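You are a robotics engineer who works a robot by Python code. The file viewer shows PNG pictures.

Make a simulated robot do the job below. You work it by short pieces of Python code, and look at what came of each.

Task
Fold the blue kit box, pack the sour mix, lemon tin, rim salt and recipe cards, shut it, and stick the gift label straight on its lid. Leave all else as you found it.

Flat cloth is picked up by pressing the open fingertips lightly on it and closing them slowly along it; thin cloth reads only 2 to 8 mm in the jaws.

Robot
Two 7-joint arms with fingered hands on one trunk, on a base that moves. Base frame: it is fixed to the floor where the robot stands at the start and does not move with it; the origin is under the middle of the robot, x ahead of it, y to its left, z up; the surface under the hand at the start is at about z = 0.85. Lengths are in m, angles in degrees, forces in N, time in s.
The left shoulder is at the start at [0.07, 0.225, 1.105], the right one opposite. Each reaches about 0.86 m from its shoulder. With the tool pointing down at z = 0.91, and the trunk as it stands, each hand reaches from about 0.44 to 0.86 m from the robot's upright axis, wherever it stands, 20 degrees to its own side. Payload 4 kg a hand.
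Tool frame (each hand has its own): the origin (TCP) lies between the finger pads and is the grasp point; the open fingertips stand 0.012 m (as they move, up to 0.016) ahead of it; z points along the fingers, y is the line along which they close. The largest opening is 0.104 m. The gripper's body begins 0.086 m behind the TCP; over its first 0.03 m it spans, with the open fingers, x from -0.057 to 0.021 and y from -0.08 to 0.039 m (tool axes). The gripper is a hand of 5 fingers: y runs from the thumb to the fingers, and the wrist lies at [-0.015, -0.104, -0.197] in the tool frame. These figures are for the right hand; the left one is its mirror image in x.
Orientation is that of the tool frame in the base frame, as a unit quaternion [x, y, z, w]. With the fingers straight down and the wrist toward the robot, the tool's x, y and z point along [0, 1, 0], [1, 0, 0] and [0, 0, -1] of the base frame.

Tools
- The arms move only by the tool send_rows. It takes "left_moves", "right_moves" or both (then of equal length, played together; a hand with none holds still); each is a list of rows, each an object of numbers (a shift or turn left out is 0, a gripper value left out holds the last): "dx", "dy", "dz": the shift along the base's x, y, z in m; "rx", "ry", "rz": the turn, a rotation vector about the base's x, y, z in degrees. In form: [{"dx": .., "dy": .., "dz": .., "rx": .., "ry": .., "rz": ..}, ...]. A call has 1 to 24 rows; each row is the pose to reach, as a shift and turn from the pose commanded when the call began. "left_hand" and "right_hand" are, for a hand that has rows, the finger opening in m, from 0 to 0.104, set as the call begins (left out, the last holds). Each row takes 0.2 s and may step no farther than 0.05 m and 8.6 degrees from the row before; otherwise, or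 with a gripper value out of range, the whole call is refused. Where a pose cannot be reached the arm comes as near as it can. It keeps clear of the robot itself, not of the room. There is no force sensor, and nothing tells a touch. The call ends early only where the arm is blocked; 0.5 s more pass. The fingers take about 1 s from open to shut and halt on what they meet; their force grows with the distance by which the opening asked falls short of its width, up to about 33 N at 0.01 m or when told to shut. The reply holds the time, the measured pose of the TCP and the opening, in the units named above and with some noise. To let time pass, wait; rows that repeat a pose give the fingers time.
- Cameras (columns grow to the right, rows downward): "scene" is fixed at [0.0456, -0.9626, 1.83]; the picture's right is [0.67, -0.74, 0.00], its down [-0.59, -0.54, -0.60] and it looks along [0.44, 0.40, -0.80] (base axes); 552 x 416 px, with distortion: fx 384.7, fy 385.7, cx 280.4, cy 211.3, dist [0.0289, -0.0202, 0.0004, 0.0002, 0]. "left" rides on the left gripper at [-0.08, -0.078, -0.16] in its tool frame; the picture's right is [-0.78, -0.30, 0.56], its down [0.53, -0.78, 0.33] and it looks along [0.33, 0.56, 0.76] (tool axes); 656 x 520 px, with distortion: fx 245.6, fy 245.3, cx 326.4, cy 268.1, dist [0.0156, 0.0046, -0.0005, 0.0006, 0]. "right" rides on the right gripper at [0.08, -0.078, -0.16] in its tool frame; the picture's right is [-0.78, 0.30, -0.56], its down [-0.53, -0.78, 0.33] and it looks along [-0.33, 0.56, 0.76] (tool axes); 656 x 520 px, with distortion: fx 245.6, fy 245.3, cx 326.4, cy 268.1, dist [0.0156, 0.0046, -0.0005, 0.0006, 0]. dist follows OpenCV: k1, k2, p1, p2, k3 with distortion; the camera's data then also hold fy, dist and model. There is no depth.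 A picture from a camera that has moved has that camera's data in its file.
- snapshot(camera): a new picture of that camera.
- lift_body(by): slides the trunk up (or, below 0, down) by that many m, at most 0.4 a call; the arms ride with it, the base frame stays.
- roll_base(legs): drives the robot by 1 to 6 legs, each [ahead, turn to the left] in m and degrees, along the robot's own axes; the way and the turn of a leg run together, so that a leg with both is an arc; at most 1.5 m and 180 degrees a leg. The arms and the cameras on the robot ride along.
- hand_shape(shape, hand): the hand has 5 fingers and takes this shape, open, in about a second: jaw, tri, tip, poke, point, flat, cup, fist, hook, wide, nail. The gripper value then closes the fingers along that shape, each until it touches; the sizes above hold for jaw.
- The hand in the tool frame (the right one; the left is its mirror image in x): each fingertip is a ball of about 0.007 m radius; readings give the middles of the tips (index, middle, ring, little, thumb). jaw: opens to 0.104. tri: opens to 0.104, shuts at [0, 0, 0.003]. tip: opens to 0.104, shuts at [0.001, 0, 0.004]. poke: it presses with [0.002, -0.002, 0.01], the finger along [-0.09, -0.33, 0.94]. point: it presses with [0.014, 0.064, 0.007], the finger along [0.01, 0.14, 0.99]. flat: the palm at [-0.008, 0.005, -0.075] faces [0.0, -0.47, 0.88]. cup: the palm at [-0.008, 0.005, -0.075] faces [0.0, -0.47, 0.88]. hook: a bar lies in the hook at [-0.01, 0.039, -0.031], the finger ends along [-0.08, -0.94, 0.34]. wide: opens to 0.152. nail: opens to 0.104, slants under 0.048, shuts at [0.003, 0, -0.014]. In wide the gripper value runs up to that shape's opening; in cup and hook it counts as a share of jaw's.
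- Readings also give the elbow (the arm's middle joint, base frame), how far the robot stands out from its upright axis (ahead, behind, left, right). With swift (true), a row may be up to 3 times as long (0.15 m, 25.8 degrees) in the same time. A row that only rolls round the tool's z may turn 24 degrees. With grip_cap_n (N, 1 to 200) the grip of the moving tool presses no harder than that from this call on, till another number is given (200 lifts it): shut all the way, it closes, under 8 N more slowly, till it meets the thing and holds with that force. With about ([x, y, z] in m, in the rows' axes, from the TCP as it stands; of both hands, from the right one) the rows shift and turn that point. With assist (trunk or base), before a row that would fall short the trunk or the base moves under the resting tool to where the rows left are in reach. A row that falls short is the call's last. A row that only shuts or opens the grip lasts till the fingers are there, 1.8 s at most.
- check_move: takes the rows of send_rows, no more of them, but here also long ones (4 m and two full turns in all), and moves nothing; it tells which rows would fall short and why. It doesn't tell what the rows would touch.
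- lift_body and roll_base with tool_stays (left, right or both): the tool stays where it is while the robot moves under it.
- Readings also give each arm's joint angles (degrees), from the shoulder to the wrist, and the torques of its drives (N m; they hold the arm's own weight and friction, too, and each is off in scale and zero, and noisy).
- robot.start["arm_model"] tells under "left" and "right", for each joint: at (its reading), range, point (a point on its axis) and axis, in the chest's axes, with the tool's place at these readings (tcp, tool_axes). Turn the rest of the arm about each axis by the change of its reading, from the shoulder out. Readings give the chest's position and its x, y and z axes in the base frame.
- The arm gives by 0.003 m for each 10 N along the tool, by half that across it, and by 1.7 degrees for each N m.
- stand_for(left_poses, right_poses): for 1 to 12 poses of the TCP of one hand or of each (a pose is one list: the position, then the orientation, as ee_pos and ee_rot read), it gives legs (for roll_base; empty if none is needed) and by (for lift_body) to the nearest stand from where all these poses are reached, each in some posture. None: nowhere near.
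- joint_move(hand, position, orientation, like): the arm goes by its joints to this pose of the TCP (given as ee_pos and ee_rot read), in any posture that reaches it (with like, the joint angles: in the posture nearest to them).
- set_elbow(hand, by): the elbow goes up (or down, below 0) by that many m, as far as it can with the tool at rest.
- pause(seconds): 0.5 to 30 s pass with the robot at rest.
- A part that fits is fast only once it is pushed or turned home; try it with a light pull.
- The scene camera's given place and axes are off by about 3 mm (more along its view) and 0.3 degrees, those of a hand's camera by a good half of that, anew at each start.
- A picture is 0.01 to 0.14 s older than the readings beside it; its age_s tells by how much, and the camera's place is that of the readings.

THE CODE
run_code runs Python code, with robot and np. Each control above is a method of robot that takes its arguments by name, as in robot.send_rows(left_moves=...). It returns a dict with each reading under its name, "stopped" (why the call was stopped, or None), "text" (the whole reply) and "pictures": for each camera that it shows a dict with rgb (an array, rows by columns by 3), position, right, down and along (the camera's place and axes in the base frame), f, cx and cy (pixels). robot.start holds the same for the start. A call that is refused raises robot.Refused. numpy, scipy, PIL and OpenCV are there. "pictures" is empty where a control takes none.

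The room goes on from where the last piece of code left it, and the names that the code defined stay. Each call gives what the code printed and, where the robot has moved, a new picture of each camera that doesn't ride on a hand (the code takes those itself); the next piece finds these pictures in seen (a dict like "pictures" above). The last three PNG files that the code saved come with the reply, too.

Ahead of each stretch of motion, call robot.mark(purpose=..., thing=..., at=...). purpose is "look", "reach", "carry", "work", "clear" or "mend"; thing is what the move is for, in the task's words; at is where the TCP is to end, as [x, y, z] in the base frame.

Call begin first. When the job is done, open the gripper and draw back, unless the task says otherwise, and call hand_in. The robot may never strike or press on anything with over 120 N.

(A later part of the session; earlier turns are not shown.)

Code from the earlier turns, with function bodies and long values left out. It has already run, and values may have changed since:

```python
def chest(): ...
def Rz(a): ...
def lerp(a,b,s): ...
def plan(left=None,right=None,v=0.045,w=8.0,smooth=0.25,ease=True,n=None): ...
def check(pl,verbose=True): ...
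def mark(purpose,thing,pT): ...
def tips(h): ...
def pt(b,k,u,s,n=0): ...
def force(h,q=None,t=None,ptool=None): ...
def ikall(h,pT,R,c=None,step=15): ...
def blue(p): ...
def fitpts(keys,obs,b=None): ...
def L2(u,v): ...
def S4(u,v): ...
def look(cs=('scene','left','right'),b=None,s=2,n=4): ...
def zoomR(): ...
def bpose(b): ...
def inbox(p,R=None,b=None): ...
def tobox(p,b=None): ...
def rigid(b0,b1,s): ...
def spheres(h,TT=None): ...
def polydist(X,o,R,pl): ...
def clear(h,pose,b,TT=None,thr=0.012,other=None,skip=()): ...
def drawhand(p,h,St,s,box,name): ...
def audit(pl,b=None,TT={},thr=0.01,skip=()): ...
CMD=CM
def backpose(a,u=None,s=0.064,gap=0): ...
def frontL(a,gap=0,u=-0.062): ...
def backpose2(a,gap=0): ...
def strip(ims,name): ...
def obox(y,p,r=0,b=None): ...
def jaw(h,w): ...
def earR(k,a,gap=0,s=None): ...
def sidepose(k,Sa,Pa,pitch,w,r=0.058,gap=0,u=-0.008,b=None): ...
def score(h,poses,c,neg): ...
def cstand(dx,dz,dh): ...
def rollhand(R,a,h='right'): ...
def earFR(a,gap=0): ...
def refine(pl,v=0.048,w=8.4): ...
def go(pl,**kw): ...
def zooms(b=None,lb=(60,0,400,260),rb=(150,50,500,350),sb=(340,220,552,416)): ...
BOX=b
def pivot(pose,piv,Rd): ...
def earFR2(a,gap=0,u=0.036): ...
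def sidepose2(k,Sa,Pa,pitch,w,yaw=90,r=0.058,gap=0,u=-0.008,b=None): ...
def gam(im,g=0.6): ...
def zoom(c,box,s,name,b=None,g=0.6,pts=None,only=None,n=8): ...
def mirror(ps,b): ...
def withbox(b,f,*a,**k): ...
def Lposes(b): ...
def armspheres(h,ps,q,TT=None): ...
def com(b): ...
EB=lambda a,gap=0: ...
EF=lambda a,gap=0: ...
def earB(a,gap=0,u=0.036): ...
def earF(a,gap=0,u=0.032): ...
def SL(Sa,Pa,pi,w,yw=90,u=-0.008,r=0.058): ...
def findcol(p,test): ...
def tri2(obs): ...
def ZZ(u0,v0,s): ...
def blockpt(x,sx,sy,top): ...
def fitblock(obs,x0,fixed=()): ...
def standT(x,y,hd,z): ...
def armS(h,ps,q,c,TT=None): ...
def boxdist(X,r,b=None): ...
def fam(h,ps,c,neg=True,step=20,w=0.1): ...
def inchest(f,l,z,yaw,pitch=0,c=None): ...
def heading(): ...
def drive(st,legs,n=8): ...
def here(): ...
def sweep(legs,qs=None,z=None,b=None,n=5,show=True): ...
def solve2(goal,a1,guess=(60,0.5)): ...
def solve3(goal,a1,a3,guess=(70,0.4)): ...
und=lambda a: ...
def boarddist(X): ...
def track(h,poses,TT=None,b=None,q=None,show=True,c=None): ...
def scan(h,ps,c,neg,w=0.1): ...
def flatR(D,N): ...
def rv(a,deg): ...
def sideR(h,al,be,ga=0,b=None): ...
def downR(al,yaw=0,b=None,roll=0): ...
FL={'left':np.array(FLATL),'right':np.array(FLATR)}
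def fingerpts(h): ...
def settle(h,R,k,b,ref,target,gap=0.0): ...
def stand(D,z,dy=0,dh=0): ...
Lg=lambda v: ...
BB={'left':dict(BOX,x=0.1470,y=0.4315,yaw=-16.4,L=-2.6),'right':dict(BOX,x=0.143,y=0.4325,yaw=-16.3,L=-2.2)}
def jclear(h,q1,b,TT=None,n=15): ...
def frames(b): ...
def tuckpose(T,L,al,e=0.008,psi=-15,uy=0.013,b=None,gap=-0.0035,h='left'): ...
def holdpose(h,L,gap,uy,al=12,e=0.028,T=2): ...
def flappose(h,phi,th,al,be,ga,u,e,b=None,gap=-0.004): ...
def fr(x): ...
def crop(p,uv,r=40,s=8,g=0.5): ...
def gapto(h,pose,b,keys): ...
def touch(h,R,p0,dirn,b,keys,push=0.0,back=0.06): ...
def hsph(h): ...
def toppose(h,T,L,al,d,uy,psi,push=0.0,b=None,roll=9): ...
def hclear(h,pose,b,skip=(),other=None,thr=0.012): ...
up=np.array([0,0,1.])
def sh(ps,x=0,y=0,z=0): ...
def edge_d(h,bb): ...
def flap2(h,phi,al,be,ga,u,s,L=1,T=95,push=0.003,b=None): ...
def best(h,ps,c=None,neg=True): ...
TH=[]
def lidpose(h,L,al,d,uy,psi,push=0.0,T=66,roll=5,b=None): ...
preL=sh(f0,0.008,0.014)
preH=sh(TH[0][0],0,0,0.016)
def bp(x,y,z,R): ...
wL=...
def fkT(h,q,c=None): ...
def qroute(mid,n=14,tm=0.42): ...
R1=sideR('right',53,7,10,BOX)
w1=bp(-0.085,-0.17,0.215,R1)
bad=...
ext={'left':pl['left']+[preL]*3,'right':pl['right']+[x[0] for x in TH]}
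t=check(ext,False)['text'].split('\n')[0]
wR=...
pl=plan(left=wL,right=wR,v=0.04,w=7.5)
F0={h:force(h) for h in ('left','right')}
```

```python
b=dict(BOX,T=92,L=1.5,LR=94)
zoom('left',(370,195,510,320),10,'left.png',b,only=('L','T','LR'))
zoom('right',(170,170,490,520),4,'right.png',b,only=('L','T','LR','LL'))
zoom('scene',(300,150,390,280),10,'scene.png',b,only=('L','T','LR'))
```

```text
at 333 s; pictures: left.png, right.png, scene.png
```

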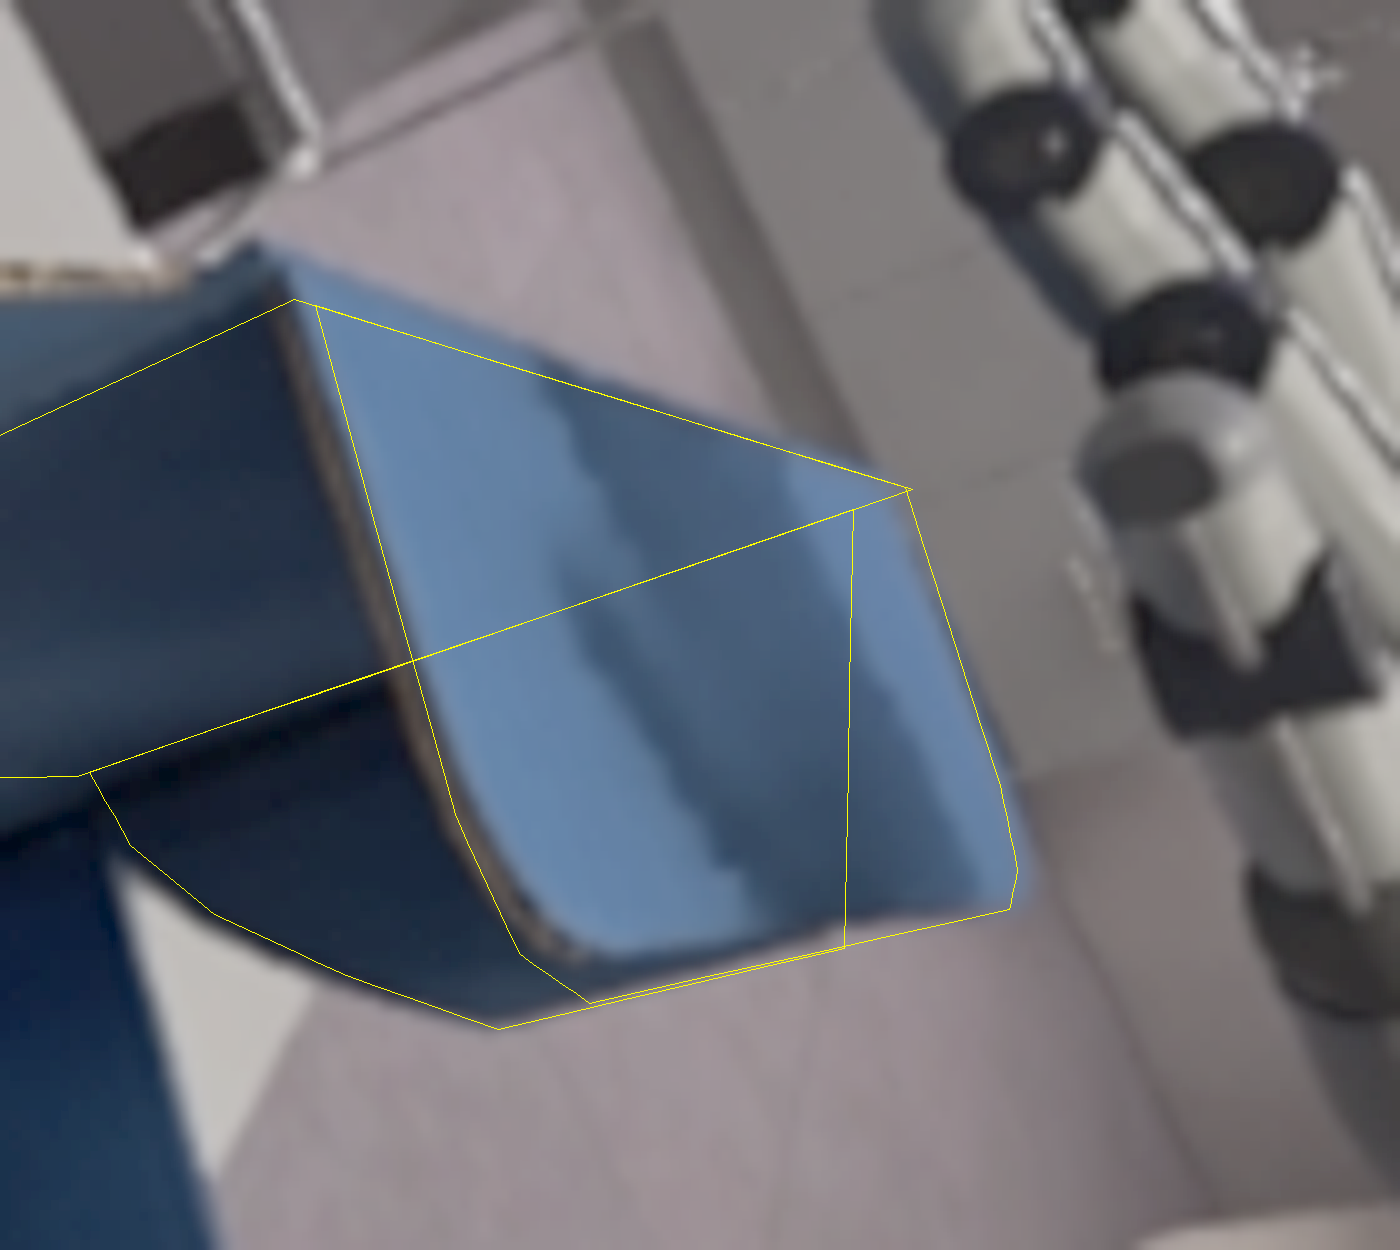

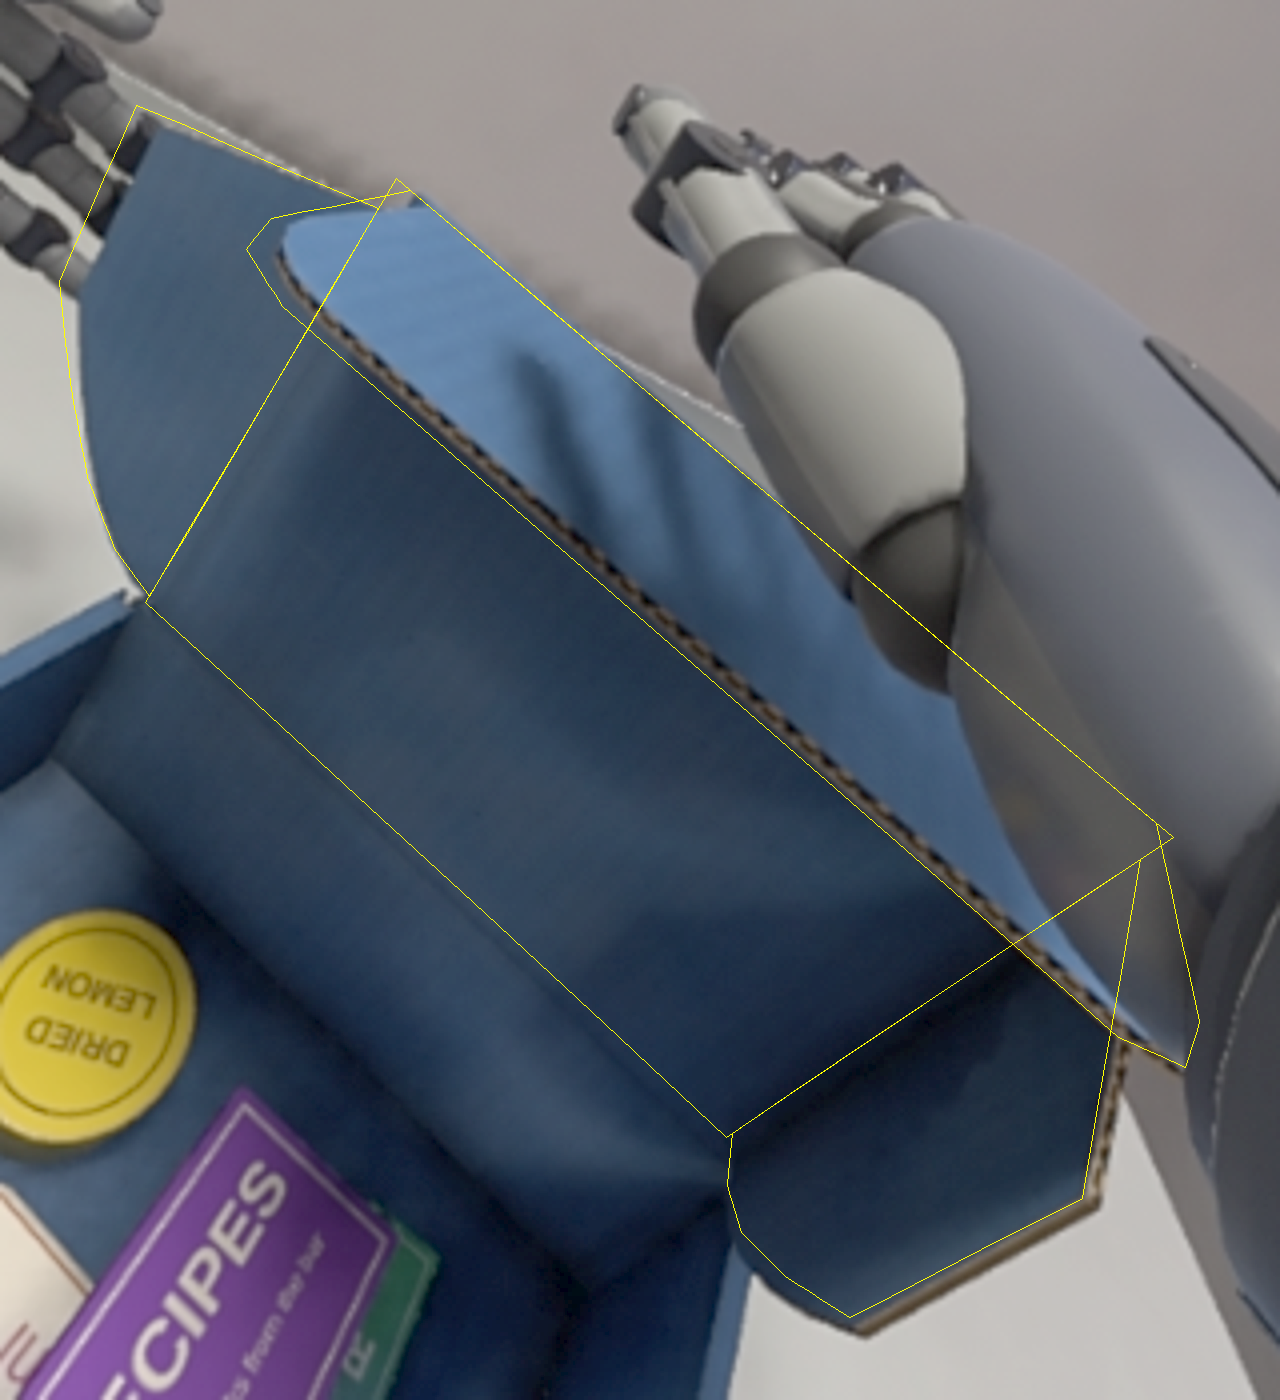

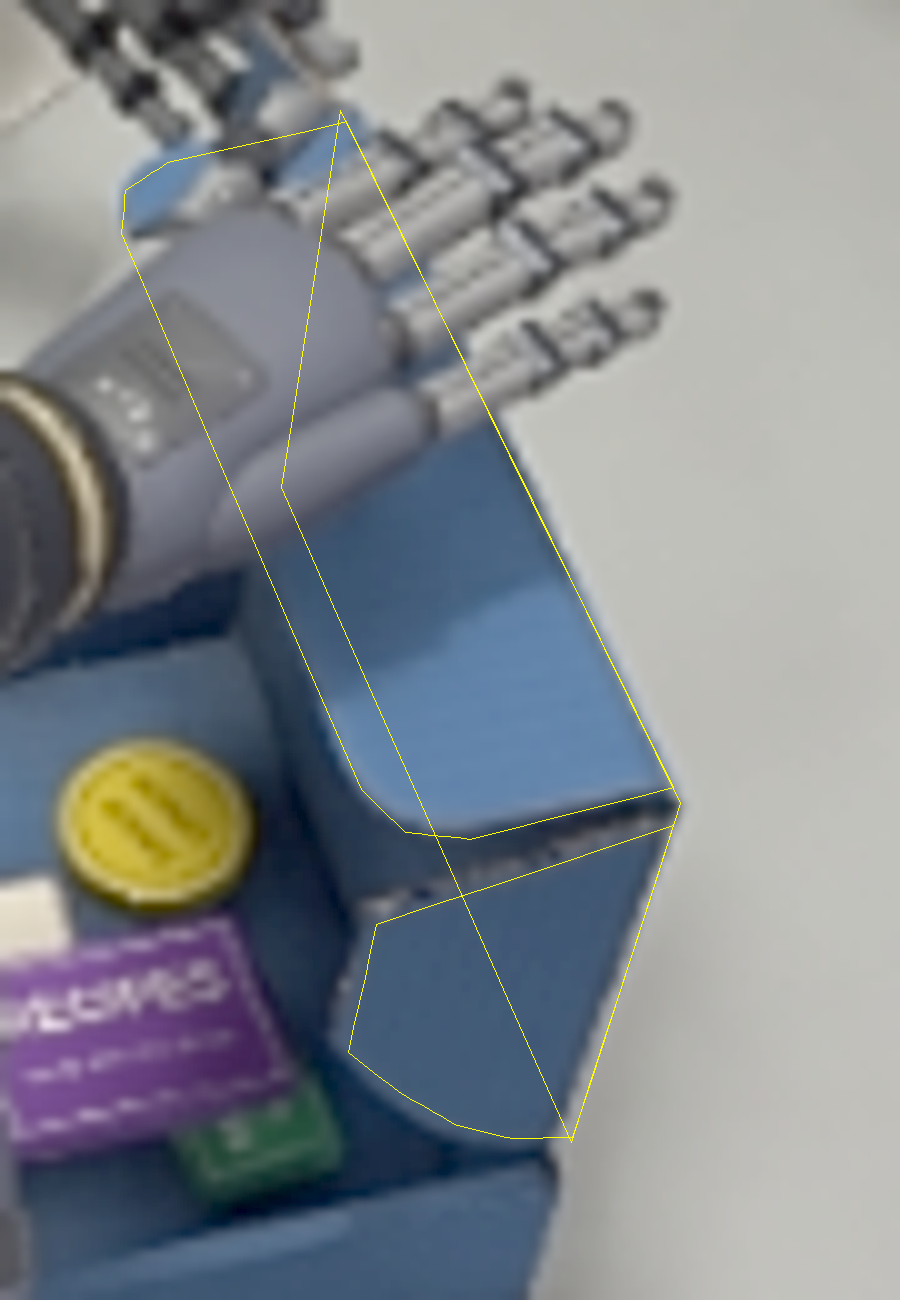

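```python
zl=ZZ(370,195,10); zr=ZZ(170,170,4)
b=dict(BOX,T=91,L=1,LR=94)
bl=fitpts(['x','y','yaw','L'],[('left','L',0.1145,0.16,zl(268,258)),('left','L',-0.1145,0.16,zl(885,480)),('left','LR',0.07,0.069,zl(492,1018)),('left','F',0.1225,0.0785,L2(628,823)),('left','F',-0.1225,0.0785,L2(806,714)),('left','LL',0.129,0.069,L2(652,446))],b)
br=fitpts(['x','y','yaw','L','LR'],[('right','L',0.1145,0.16,zr(415,198)),('right','LL',0.129,0.069,zr(153,123)),('right','L',0.1145,0,zr(150,598)),('right','LR',0.129,0.069,zr(1092,1203)),('right','LR',0.07,0.069,zr(862,1328)),('right','base',0.1165,0.08,zr(50,757))],b)
BB['left']=dict(bl); BB['right']=dict(br)
zoom('left',(240,190,510,430),5,'left.png',bl)
zoom('right',(0,170,490,520),2,'right.png',br)
```

```text
{'x': 0.1379, 'y': 0.488, 'yaw': -27.3, 'L': 0.6} [ 0.9 -0.6  2.  -0.9  0.7  0.1 -0.5 -0.2  0.  -0.  -0.8  0.7]
{'x': 0.1342, 'y': 0.4851, 'yaw': -27.4, 'L': 0.9, 'LR': 95.1} [-0.6 -2.5  0.3 -2.2  1.4  3.   0.7  0.1 -0.6 -0.3  0.7  0.7]
at 333 s; pictures: left.png, right.png
```

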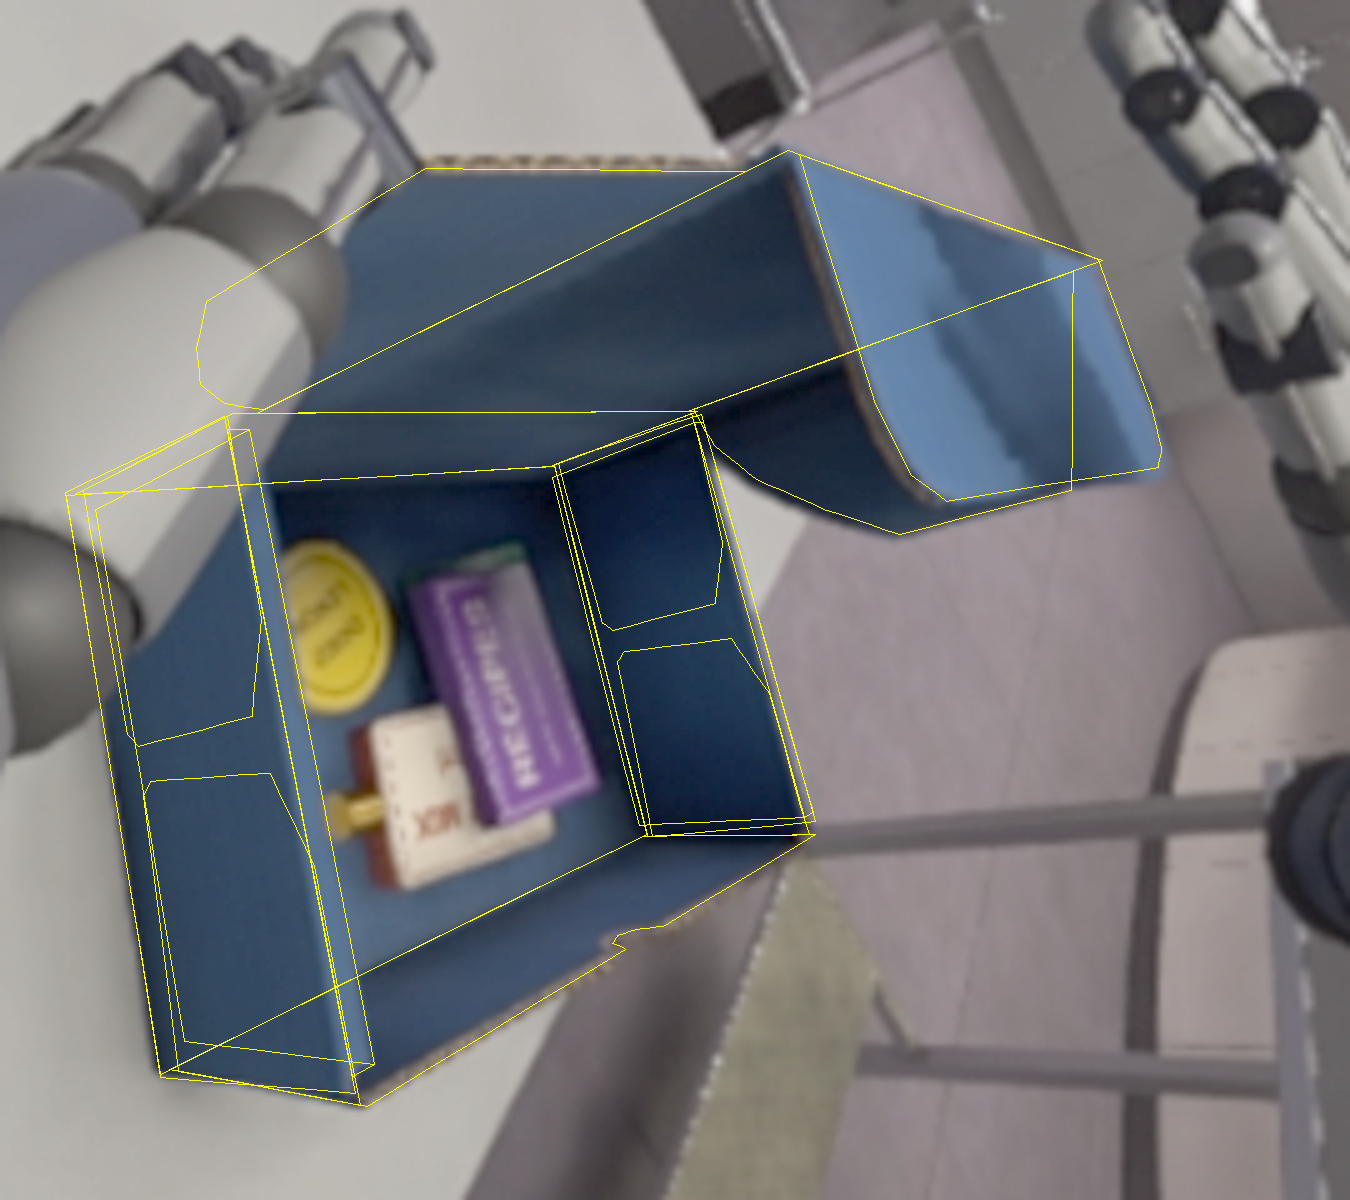

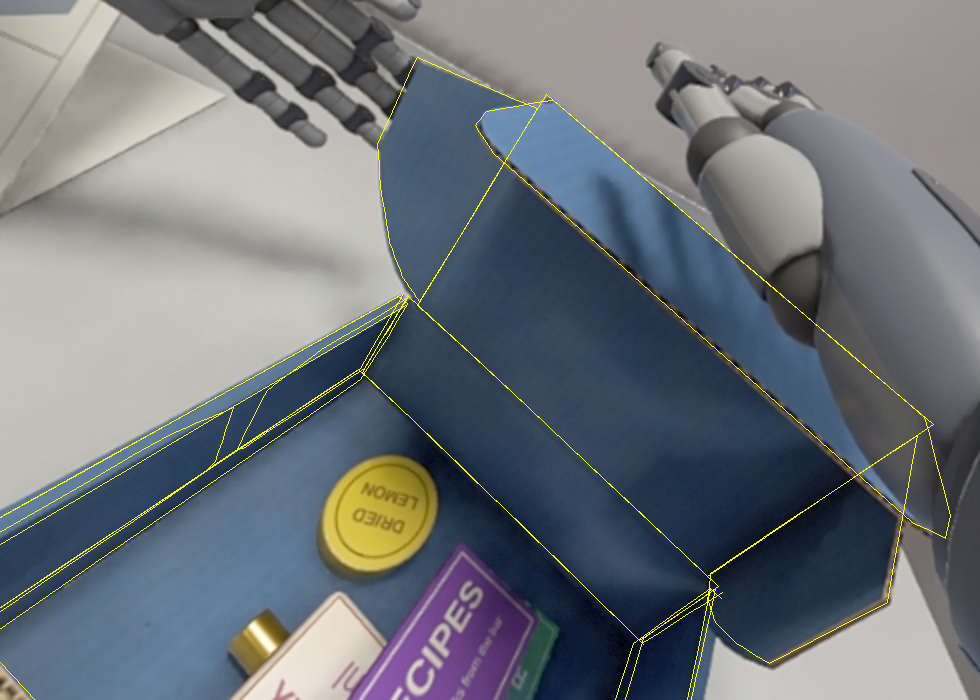

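```python
BOX.update(x=0.136,y=0.4868,yaw=-27.3,T=91,L=0.8,LR=94)
exb,eyb=Rz(BOX['yaw'])[:,0],Rz(BOX['yaw'])[:,1]
ps,bb,info=toppose('right',91,0.8,2.0,0.002,-0.02,24,roll=4); g=gapto('right',ps,bb,['L']); print(info,g)
hc=sh(ps,0,0,-g[0]); hr=sh(hc,0,0,-0.022)
print(np.round(tobox(hc[0]+FL['right']@hc[1].T),3))
FSL=[(0,44,22,0.052),(12,44,22,0.05),(25,43,21,0.047),(42,40,20,0.046),(56,35,19,0.047),(70,30,18,0.048),(83,27,17,0.048),(95,25,17,0.048)]
FLp=[]
for phi,al,be,s in FSL:
    ps,bb,info=flap2('left',phi,al,be,0,0.108,s,L=0.8,T=98,push=0.003); FLp.append((ps,bb)); print(phi,info,hclear('left',ps,bb,skip=('LL',),other=hc,thr=0.02))
pr=plan(left=[x[0] for x in FLp],v=0.018,w=6)['left']
c=CMD['right']; rr=[sh(lerp(c,hc,0.75),0,0,0.004),sh(hc,0,0,-0.003),sh(hc,0,0,-0.015),hr]
pl={'right':rr+[hr]*len(pr),'left':[CMD['left']]*4+pr}
print(len(pr),check(pl,False)['text'][:30])
```

```text
('T', 'lit', 'd 0.063 x -0.052', [-0.032, -0.003, -0.008]) (np.float64(4.5066324147148215e-06), 'L', np.int64(81))
[[ 0.1    0.041  0.252]
 [ 0.119  0.026  0.25 ]
 [ 0.119  0.001  0.248]
 [ 0.104 -0.029  0.243]
 [ 0.048  0.048  0.257]]
0 ('LL', 'idx', 'd 0.076 x -0.012', [0.119, 0.075, -0.007]) {'hand': ('idx', 'idx', 129)}
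12 ('LL', 'idx', 'd 0.079 x -0.012', [0.118, 0.072, -0.008]) {'hand': ('idx', 'idx', 130)}
25 ('LL', 'idx', 'd 0.079 x -0.012', [0.117, 0.071, -0.008]) {'hand': ('idx', 'thumb', 123)}
42 ('LL', 'idx', 'd 0.105 x -0.011', [0.108, 0.046, -0.008]) {'hand': ('idx', 'thumb', 112)}
56 ('LL', 'idx', 'd 0.105 x -0.011', [0.108, 0.047, -0.008]) {'hand': ('idx', 'thumb', 106)}
70 ('LL', 'idx', 'd 0.105 x -0.011', [0.108, 0.048, -0.008]) {'hand': ('idx', 'thumb', 99)}
83 ('LL', 'idx', 'd 0.105 x -0.011', [0.108, 0.048, -0.008]) {'hand': ('idx', 'thumb', 91)}
95 ('LL', 'mid', 'd 0.116 x 0.011', [0.083, 0.044, -0.008]) {'hand': ('idx', 'thumb', 84)}
9 every row is in reach
left fin
at 333 s; pictures: scene
```

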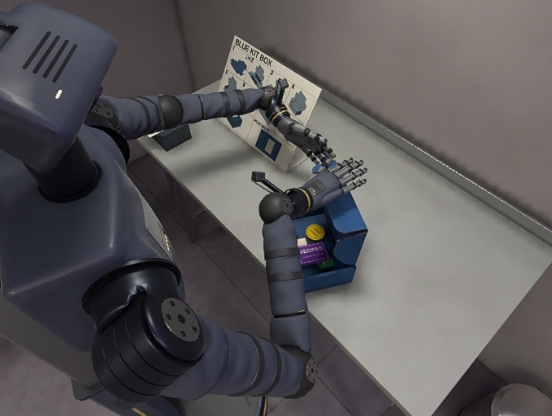

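```python
ps,bb,info=toppose('right',91,0.8,1.5,0.002,-0.02,24,roll=0.5); g=gapto('right',ps,bb,['L']); print(info,g)
hc=sh(ps,0,0,-g[0]); hr=sh(hc,0,0,-0.023)
mark('work','blue kit box (hold the lid, fold the left flap)',FLp[-1][0][0])
c=CMD['right']; go({'right':[sh(lerp(c,hc,0.7),0,0,0.003),sh(hc,0,0,-0.002),sh(hc,0,0,-0.015),hr]})
Fz=force('right')-F0['right']; print(Fz)
if 16<Fz[2]<32:
    go({'left':pr})
look(cs=('scene',),b=dict(BOX,T=97,L=0.8,LL=94))
print({h:force(h)-F0[h] for h in ('left','right')})
zoom('left',(200,100,520,420),4,'left.png',dict(BB['left'],T=97,L=0.8,LL=94),only=('L','T','LL','B'))
zoom('right',(0,80,490,520),2.8 if False else 2,'right.png',dict(BB['right'],T=97,L=0.8,LL=94),only=('L','T','LL','B'))
```

```text
('T', 'lit', 'd 0.063 x -0.052', [-0.032, -0.003, -0.008]) (np.float64(4.775584918800292e-06), 'L', np.int64(81))
right T [0.1679 0.4728 0.1708] err mm [-0.   1.5 11.1] ang 2.1 w 0.0001 q [27.3, 14.4, -61.5, 109.0, -22.1, -69.2, 59.2] tq [2.48, 0.46, -0.17, -0.15, 1.73, -1.22, -0.13]
[-0.3 -1.1 17.1]
left T [0.1243 0.5949 0.2025] err mm [-3.3  1.7  2.6] ang 0.7 w 0.0 q [9.5, 57.0, -34.8, 103.6, 131.8, -31.5, 10.0] tq [7.49, 8.31, 3.55, 4.11, 0.47, -0.29, -0.17]
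{'left': array([2.1, 3.9, 1.9]), 'right': array([-0.3, -1.9, 19.2])}
at 337 s; pictures: scene, scene.png, left.png, right.png
```

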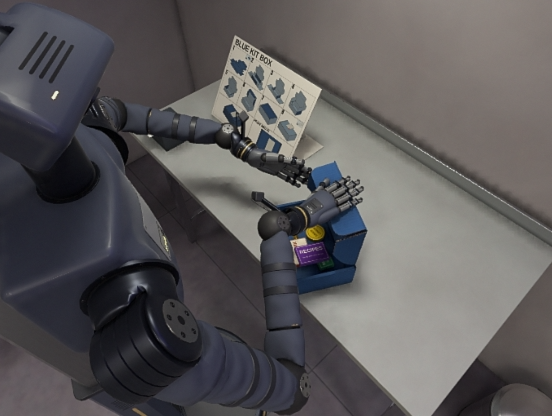

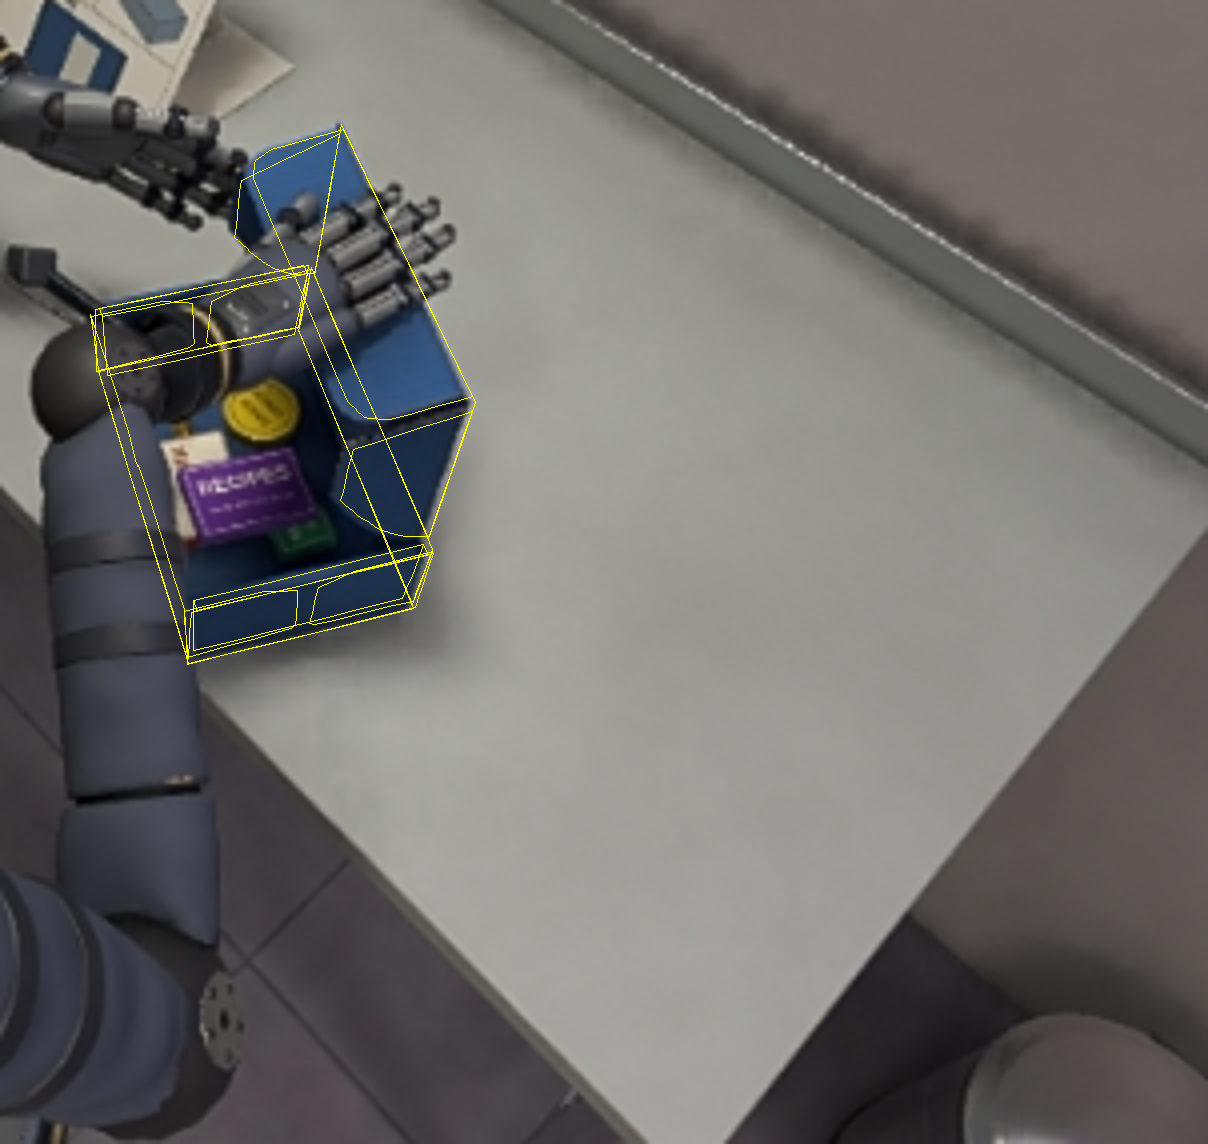

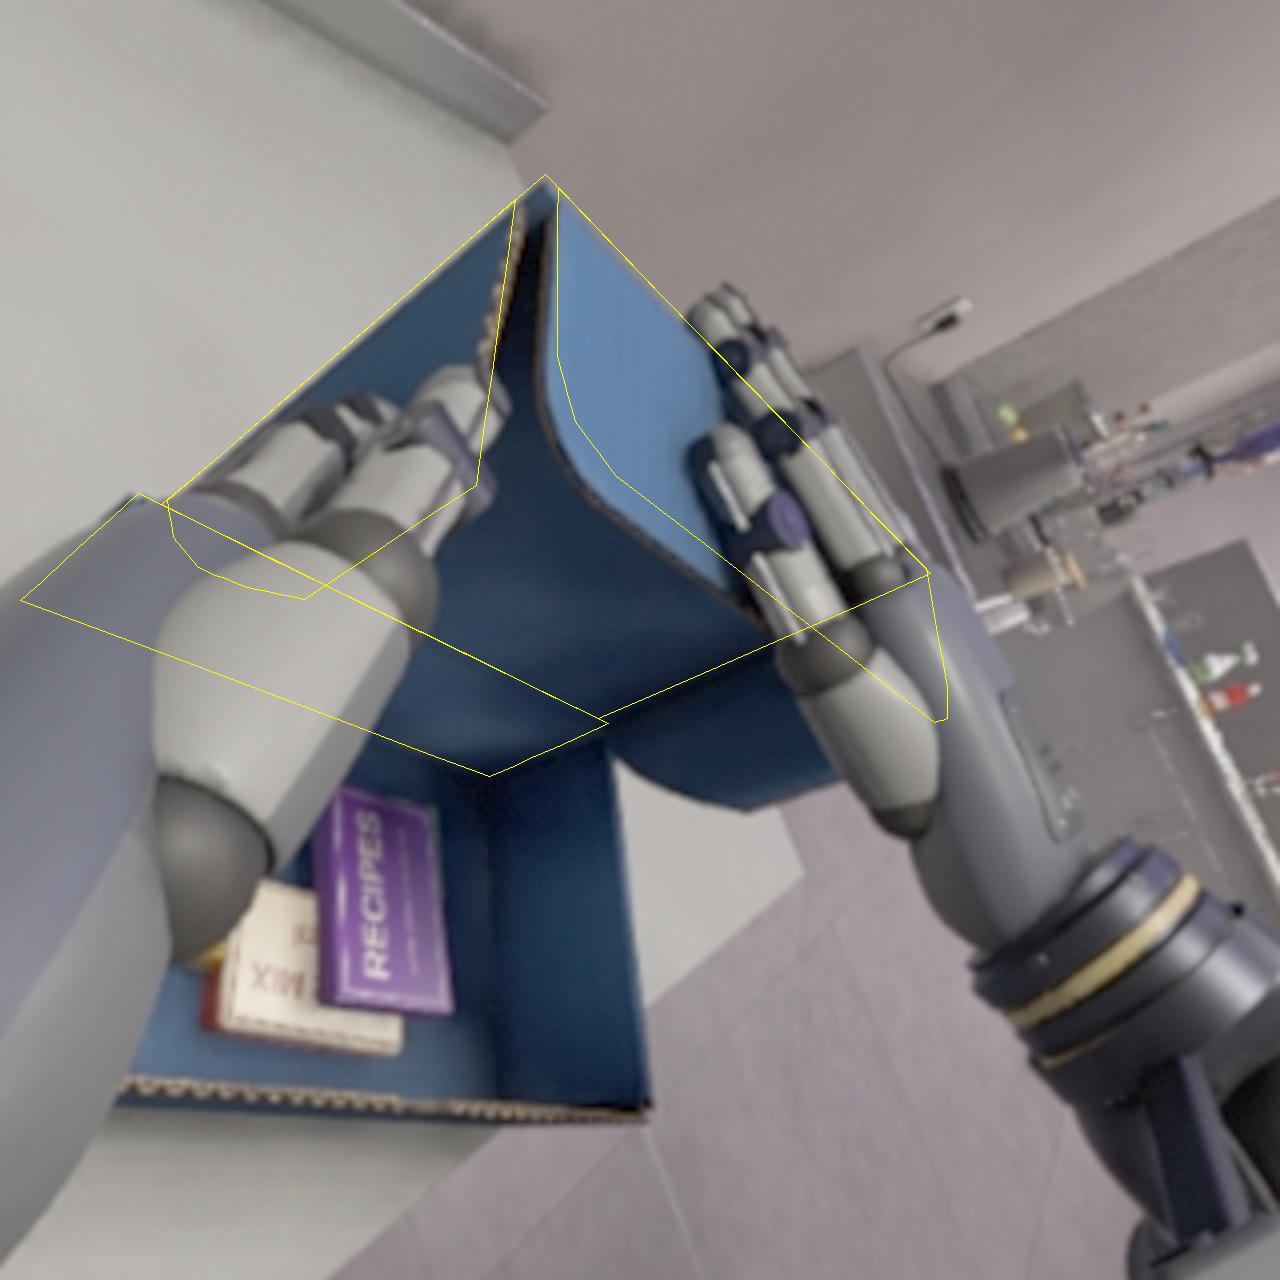

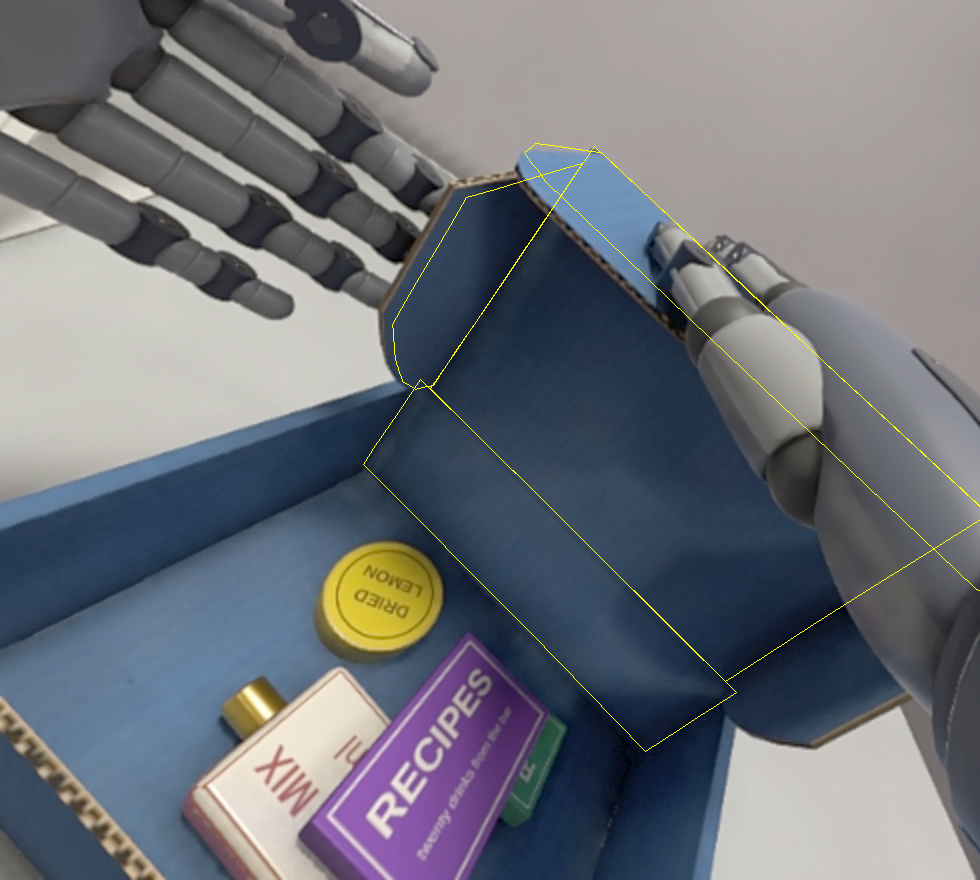

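```python
zr=ZZ(0,80,2); zl=ZZ(200,100,4)
br=fitpts(['x','y','L','LL','T'],[('right','L',0.1145,0.16,zr(600,150)),('right','LL',0.129,0.069,zr(452,183)),('right','LL',0.07,0.069,zr(382,314)),('right','base',0.1165,0.08,zr(366,470)),('right','LR',0.07,0.069,zr(812,745)),('right','T',0.104,0.0635,zr(517,165))],dict(BB['right'],T=101,LL=90))
zoom('right',(170,130,350,330),7,'right.png',br,only=('L','T','LL','B','PL','IL'))
o,Rk,_=frames(dict(BB['left'],LL=br['LL'],L=br['L']))['LL']; print(np.round((tips('left')-o)@Rk,4))
o,Rk,_=frames(br)['L']; print(np.round((tips('right')-o)@Rk,4))
```

```text
{'x': 0.134, 'y': 0.4848, 'L': 0.8, 'LL': 88.5, 'T': 101.2} [-2.6 -1.8  0.3  0.9 -0.9 -0.4  1.1  1.3  1.5 -0.8  0.8  0.4]
[[ 0.112   0.052  -0.004 ]
 [ 0.0882  0.0462 -0.0024]
 [ 0.0682  0.0608 -0.0082]
 [ 0.0545  0.0882 -0.0204]
 [ 0.1515  0.0853 -0.0182]]
[[ 0.0427  0.1609 -0.011 ]
 [ 0.0264  0.161  -0.0306]
 [ 0.0028  0.1621 -0.0312]
 [-0.028   0.1595 -0.016 ]
 [ 0.0497  0.161   0.0414]]
at 337 s; pictures: right.png
```

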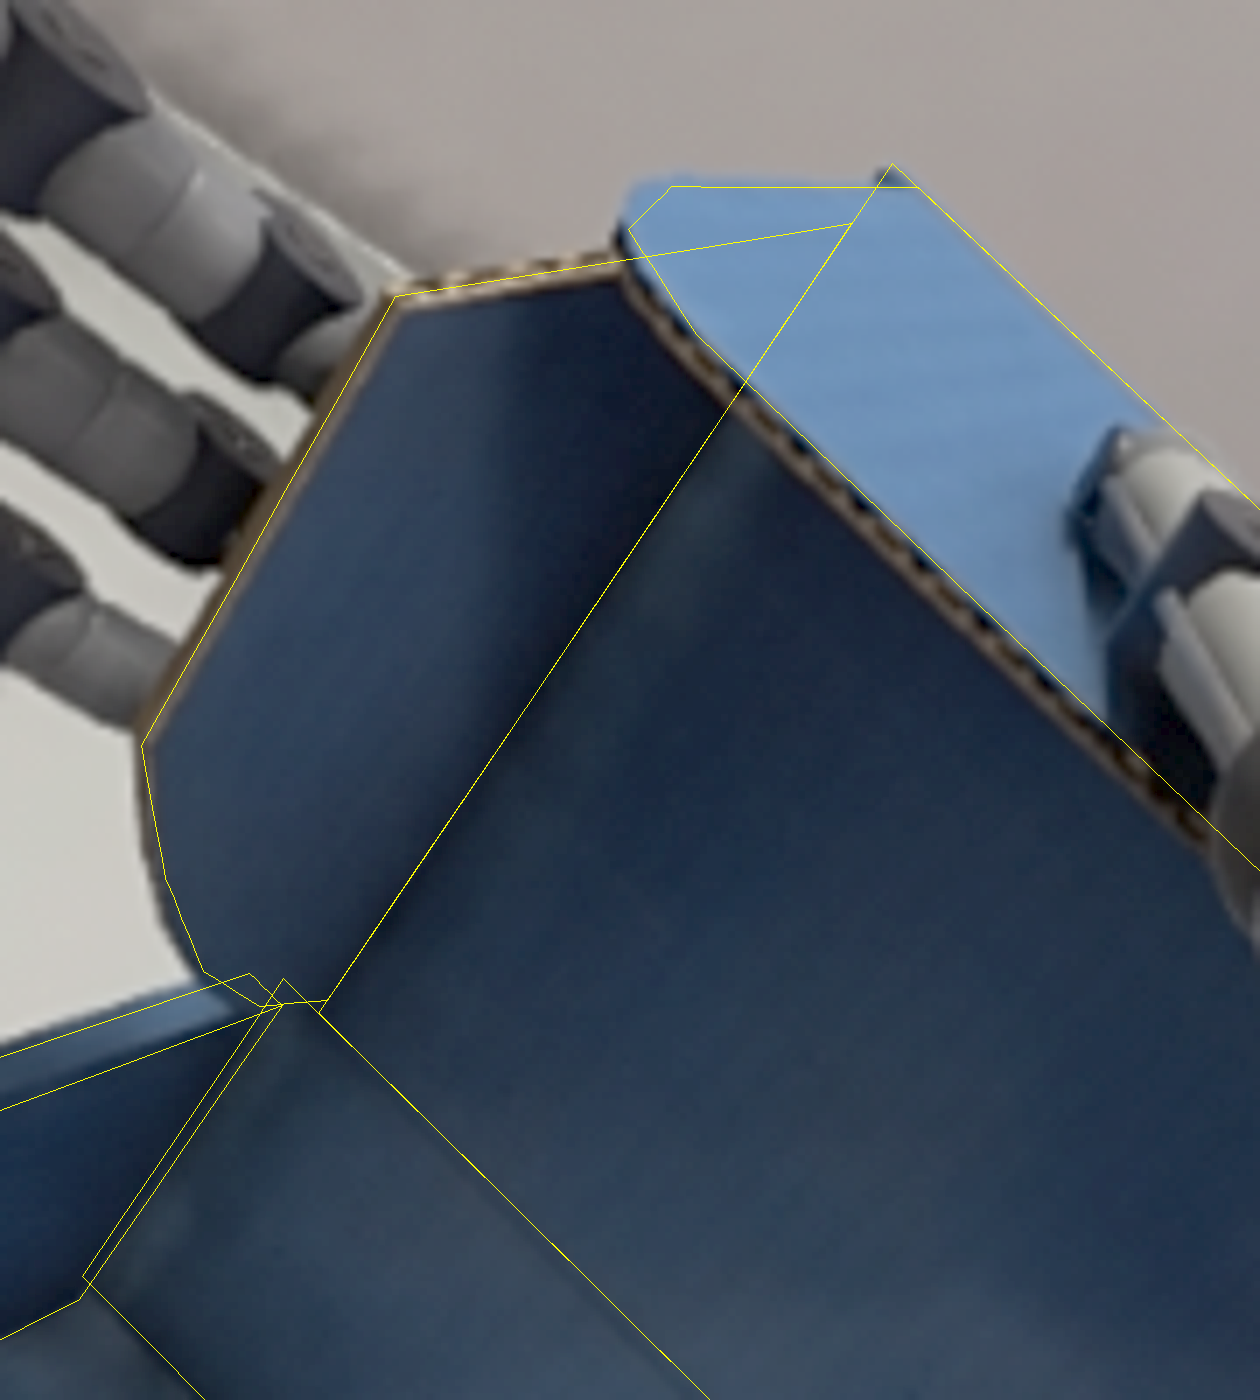

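```python
BB['right'].update(x=0.134,y=0.4849)
def crease(L,h='right'): return pt(dict(BB[h],L=L),'L',0,0.1613,-0.0013)
def rlid(L,al,push):
    ps=pivot(hc,crease(0.8),rv(eyb,al)); return (ps[0]+crease(L)-crease(0.8)-up*push,ps[1])
l0=CMD['left']
def lflap(L,inw):
    a=pt(dict(BB['left'],L=0.8,LL=92),'LL',0.10,0.048); b_=pt(dict(BB['left'],L=L,LL=92),'LL',0.10,0.048)
    return (l0[0]+b_-a-eyb*inw,l0[1])
seq=[(2,0,0.023,0.003),(6,-1,0.0225,0.0048),(12,-3,0.021,0.005),(18,-5,0.018,0.005),(23.5,-7,0.015,0.005),(28.5,-8,0.0125,0.005),(33,-9,0.010,0.005)]
pl={'right':[rlid(L,al,p) for L,al,p,_ in seq],'left':[lflap(L,i) for L,_,_,i in seq]}
for i,(L,al,p,_) in enumerate(seq):
    bb=dict(BOX,L=L,T=91,LL=93); print(L,hclear('left',pl['left'][i],bb,skip=('LL',),other=sh(pl['right'][i],0,0,p),thr=0.015),hclear('right',sh(pl['right'][i],0,0,p),bb,thr=0.005))
print(check(pl,False)['text'][:30])
```

```text
2 {'hand': ('idx', 'thumb', 78)} {'L': ('lit', 0), 'T': ('lit', 0)}
6 {'hand': ('idx', 'thumb', 78)} {'L': ('lit', 0), 'T': ('lit', 0)}
12 {'hand': ('thumb', 'thumb', 77)} {'L': ('lit', 0), 'T': ('lit', 0)}
18 {'hand': ('thumb', 'thumb', 76)} {'L': ('lit', 0), 'T': ('lit', 0)}
23.5 {'T': ('thumb', 14), 'hand': ('thumb', 'thumb', 75)} {'L': ('lit', 0), 'T': ('lit', 0)}
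28.5 {'T': ('thumb', 13), 'SL': ('lit', 12), 'PL': ('lit', 12), 'hand': ('thumb', 'thumb', 75)} {'L': ('lit', 0), 'T': ('lit', 0)}
33 {'FL': ('lit', 10), 'T': ('thumb', 13), 'SL': ('lit', 6), 'PL': ('lit', 6), 'IL': ('lit', 11), 'hand': ('thumb', 'thumb', 74)} {'L': ('lit', 0), 'T': ('lit', 0)}
every row is in reach
left fin
at 337 s; pictures: scene
```

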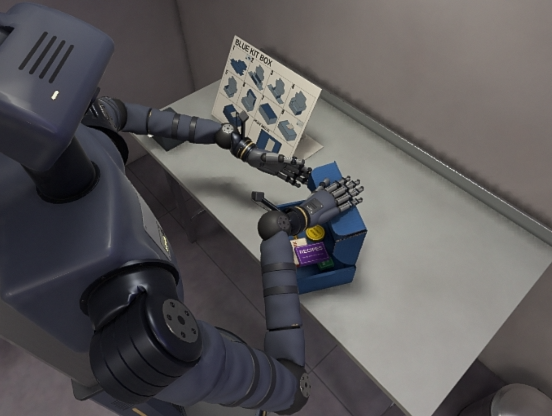

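```python
mark('work','blue kit box (shut the lid, flaps inside)',pl['right'][-1][0])
go(pl)
b=dict(BOX,T=91,L=33,LL=93)
look(cs=('scene',),b=b)
print({h:force(h)-F0[h] for h in ('left','right')})
zoom('left',(200,100,520,420),4,'left.png',None)
zoom('right',(0,80,460,520),3,'right.png',dict(BB['right'],T=91,L=33,LL=93),only=('L','T','LL','LR'))
```

```text
right T [0.0999 0.5069 0.1451] err mm [-0.   0.4  2.6] ang 0.9 w 0.0958 q [17.4, 14.3, -70.8, 112.5, -44.2, -71.3, 65.3] tq [5.29, -1.81, 2.54, 4.0, 0.22, -0.42, 0.1]
left T [0.0841 0.6128 0.1601] err mm [0.1 2.7 0.6] ang 0.3 w 0.0 q [-2.3, 56.5, -30.3, 104.4, 136.7, -31.6, -1.8] tq [6.32, 9.97, 3.86, 4.37, 0.63, -0.29, -0.19]
{'left': array([1.6, 1. , 0. ]), 'right': array([-1.7,  0.3,  6.9])}
at 339 s; pictures: scene, scene.png, left.png, right.png
```

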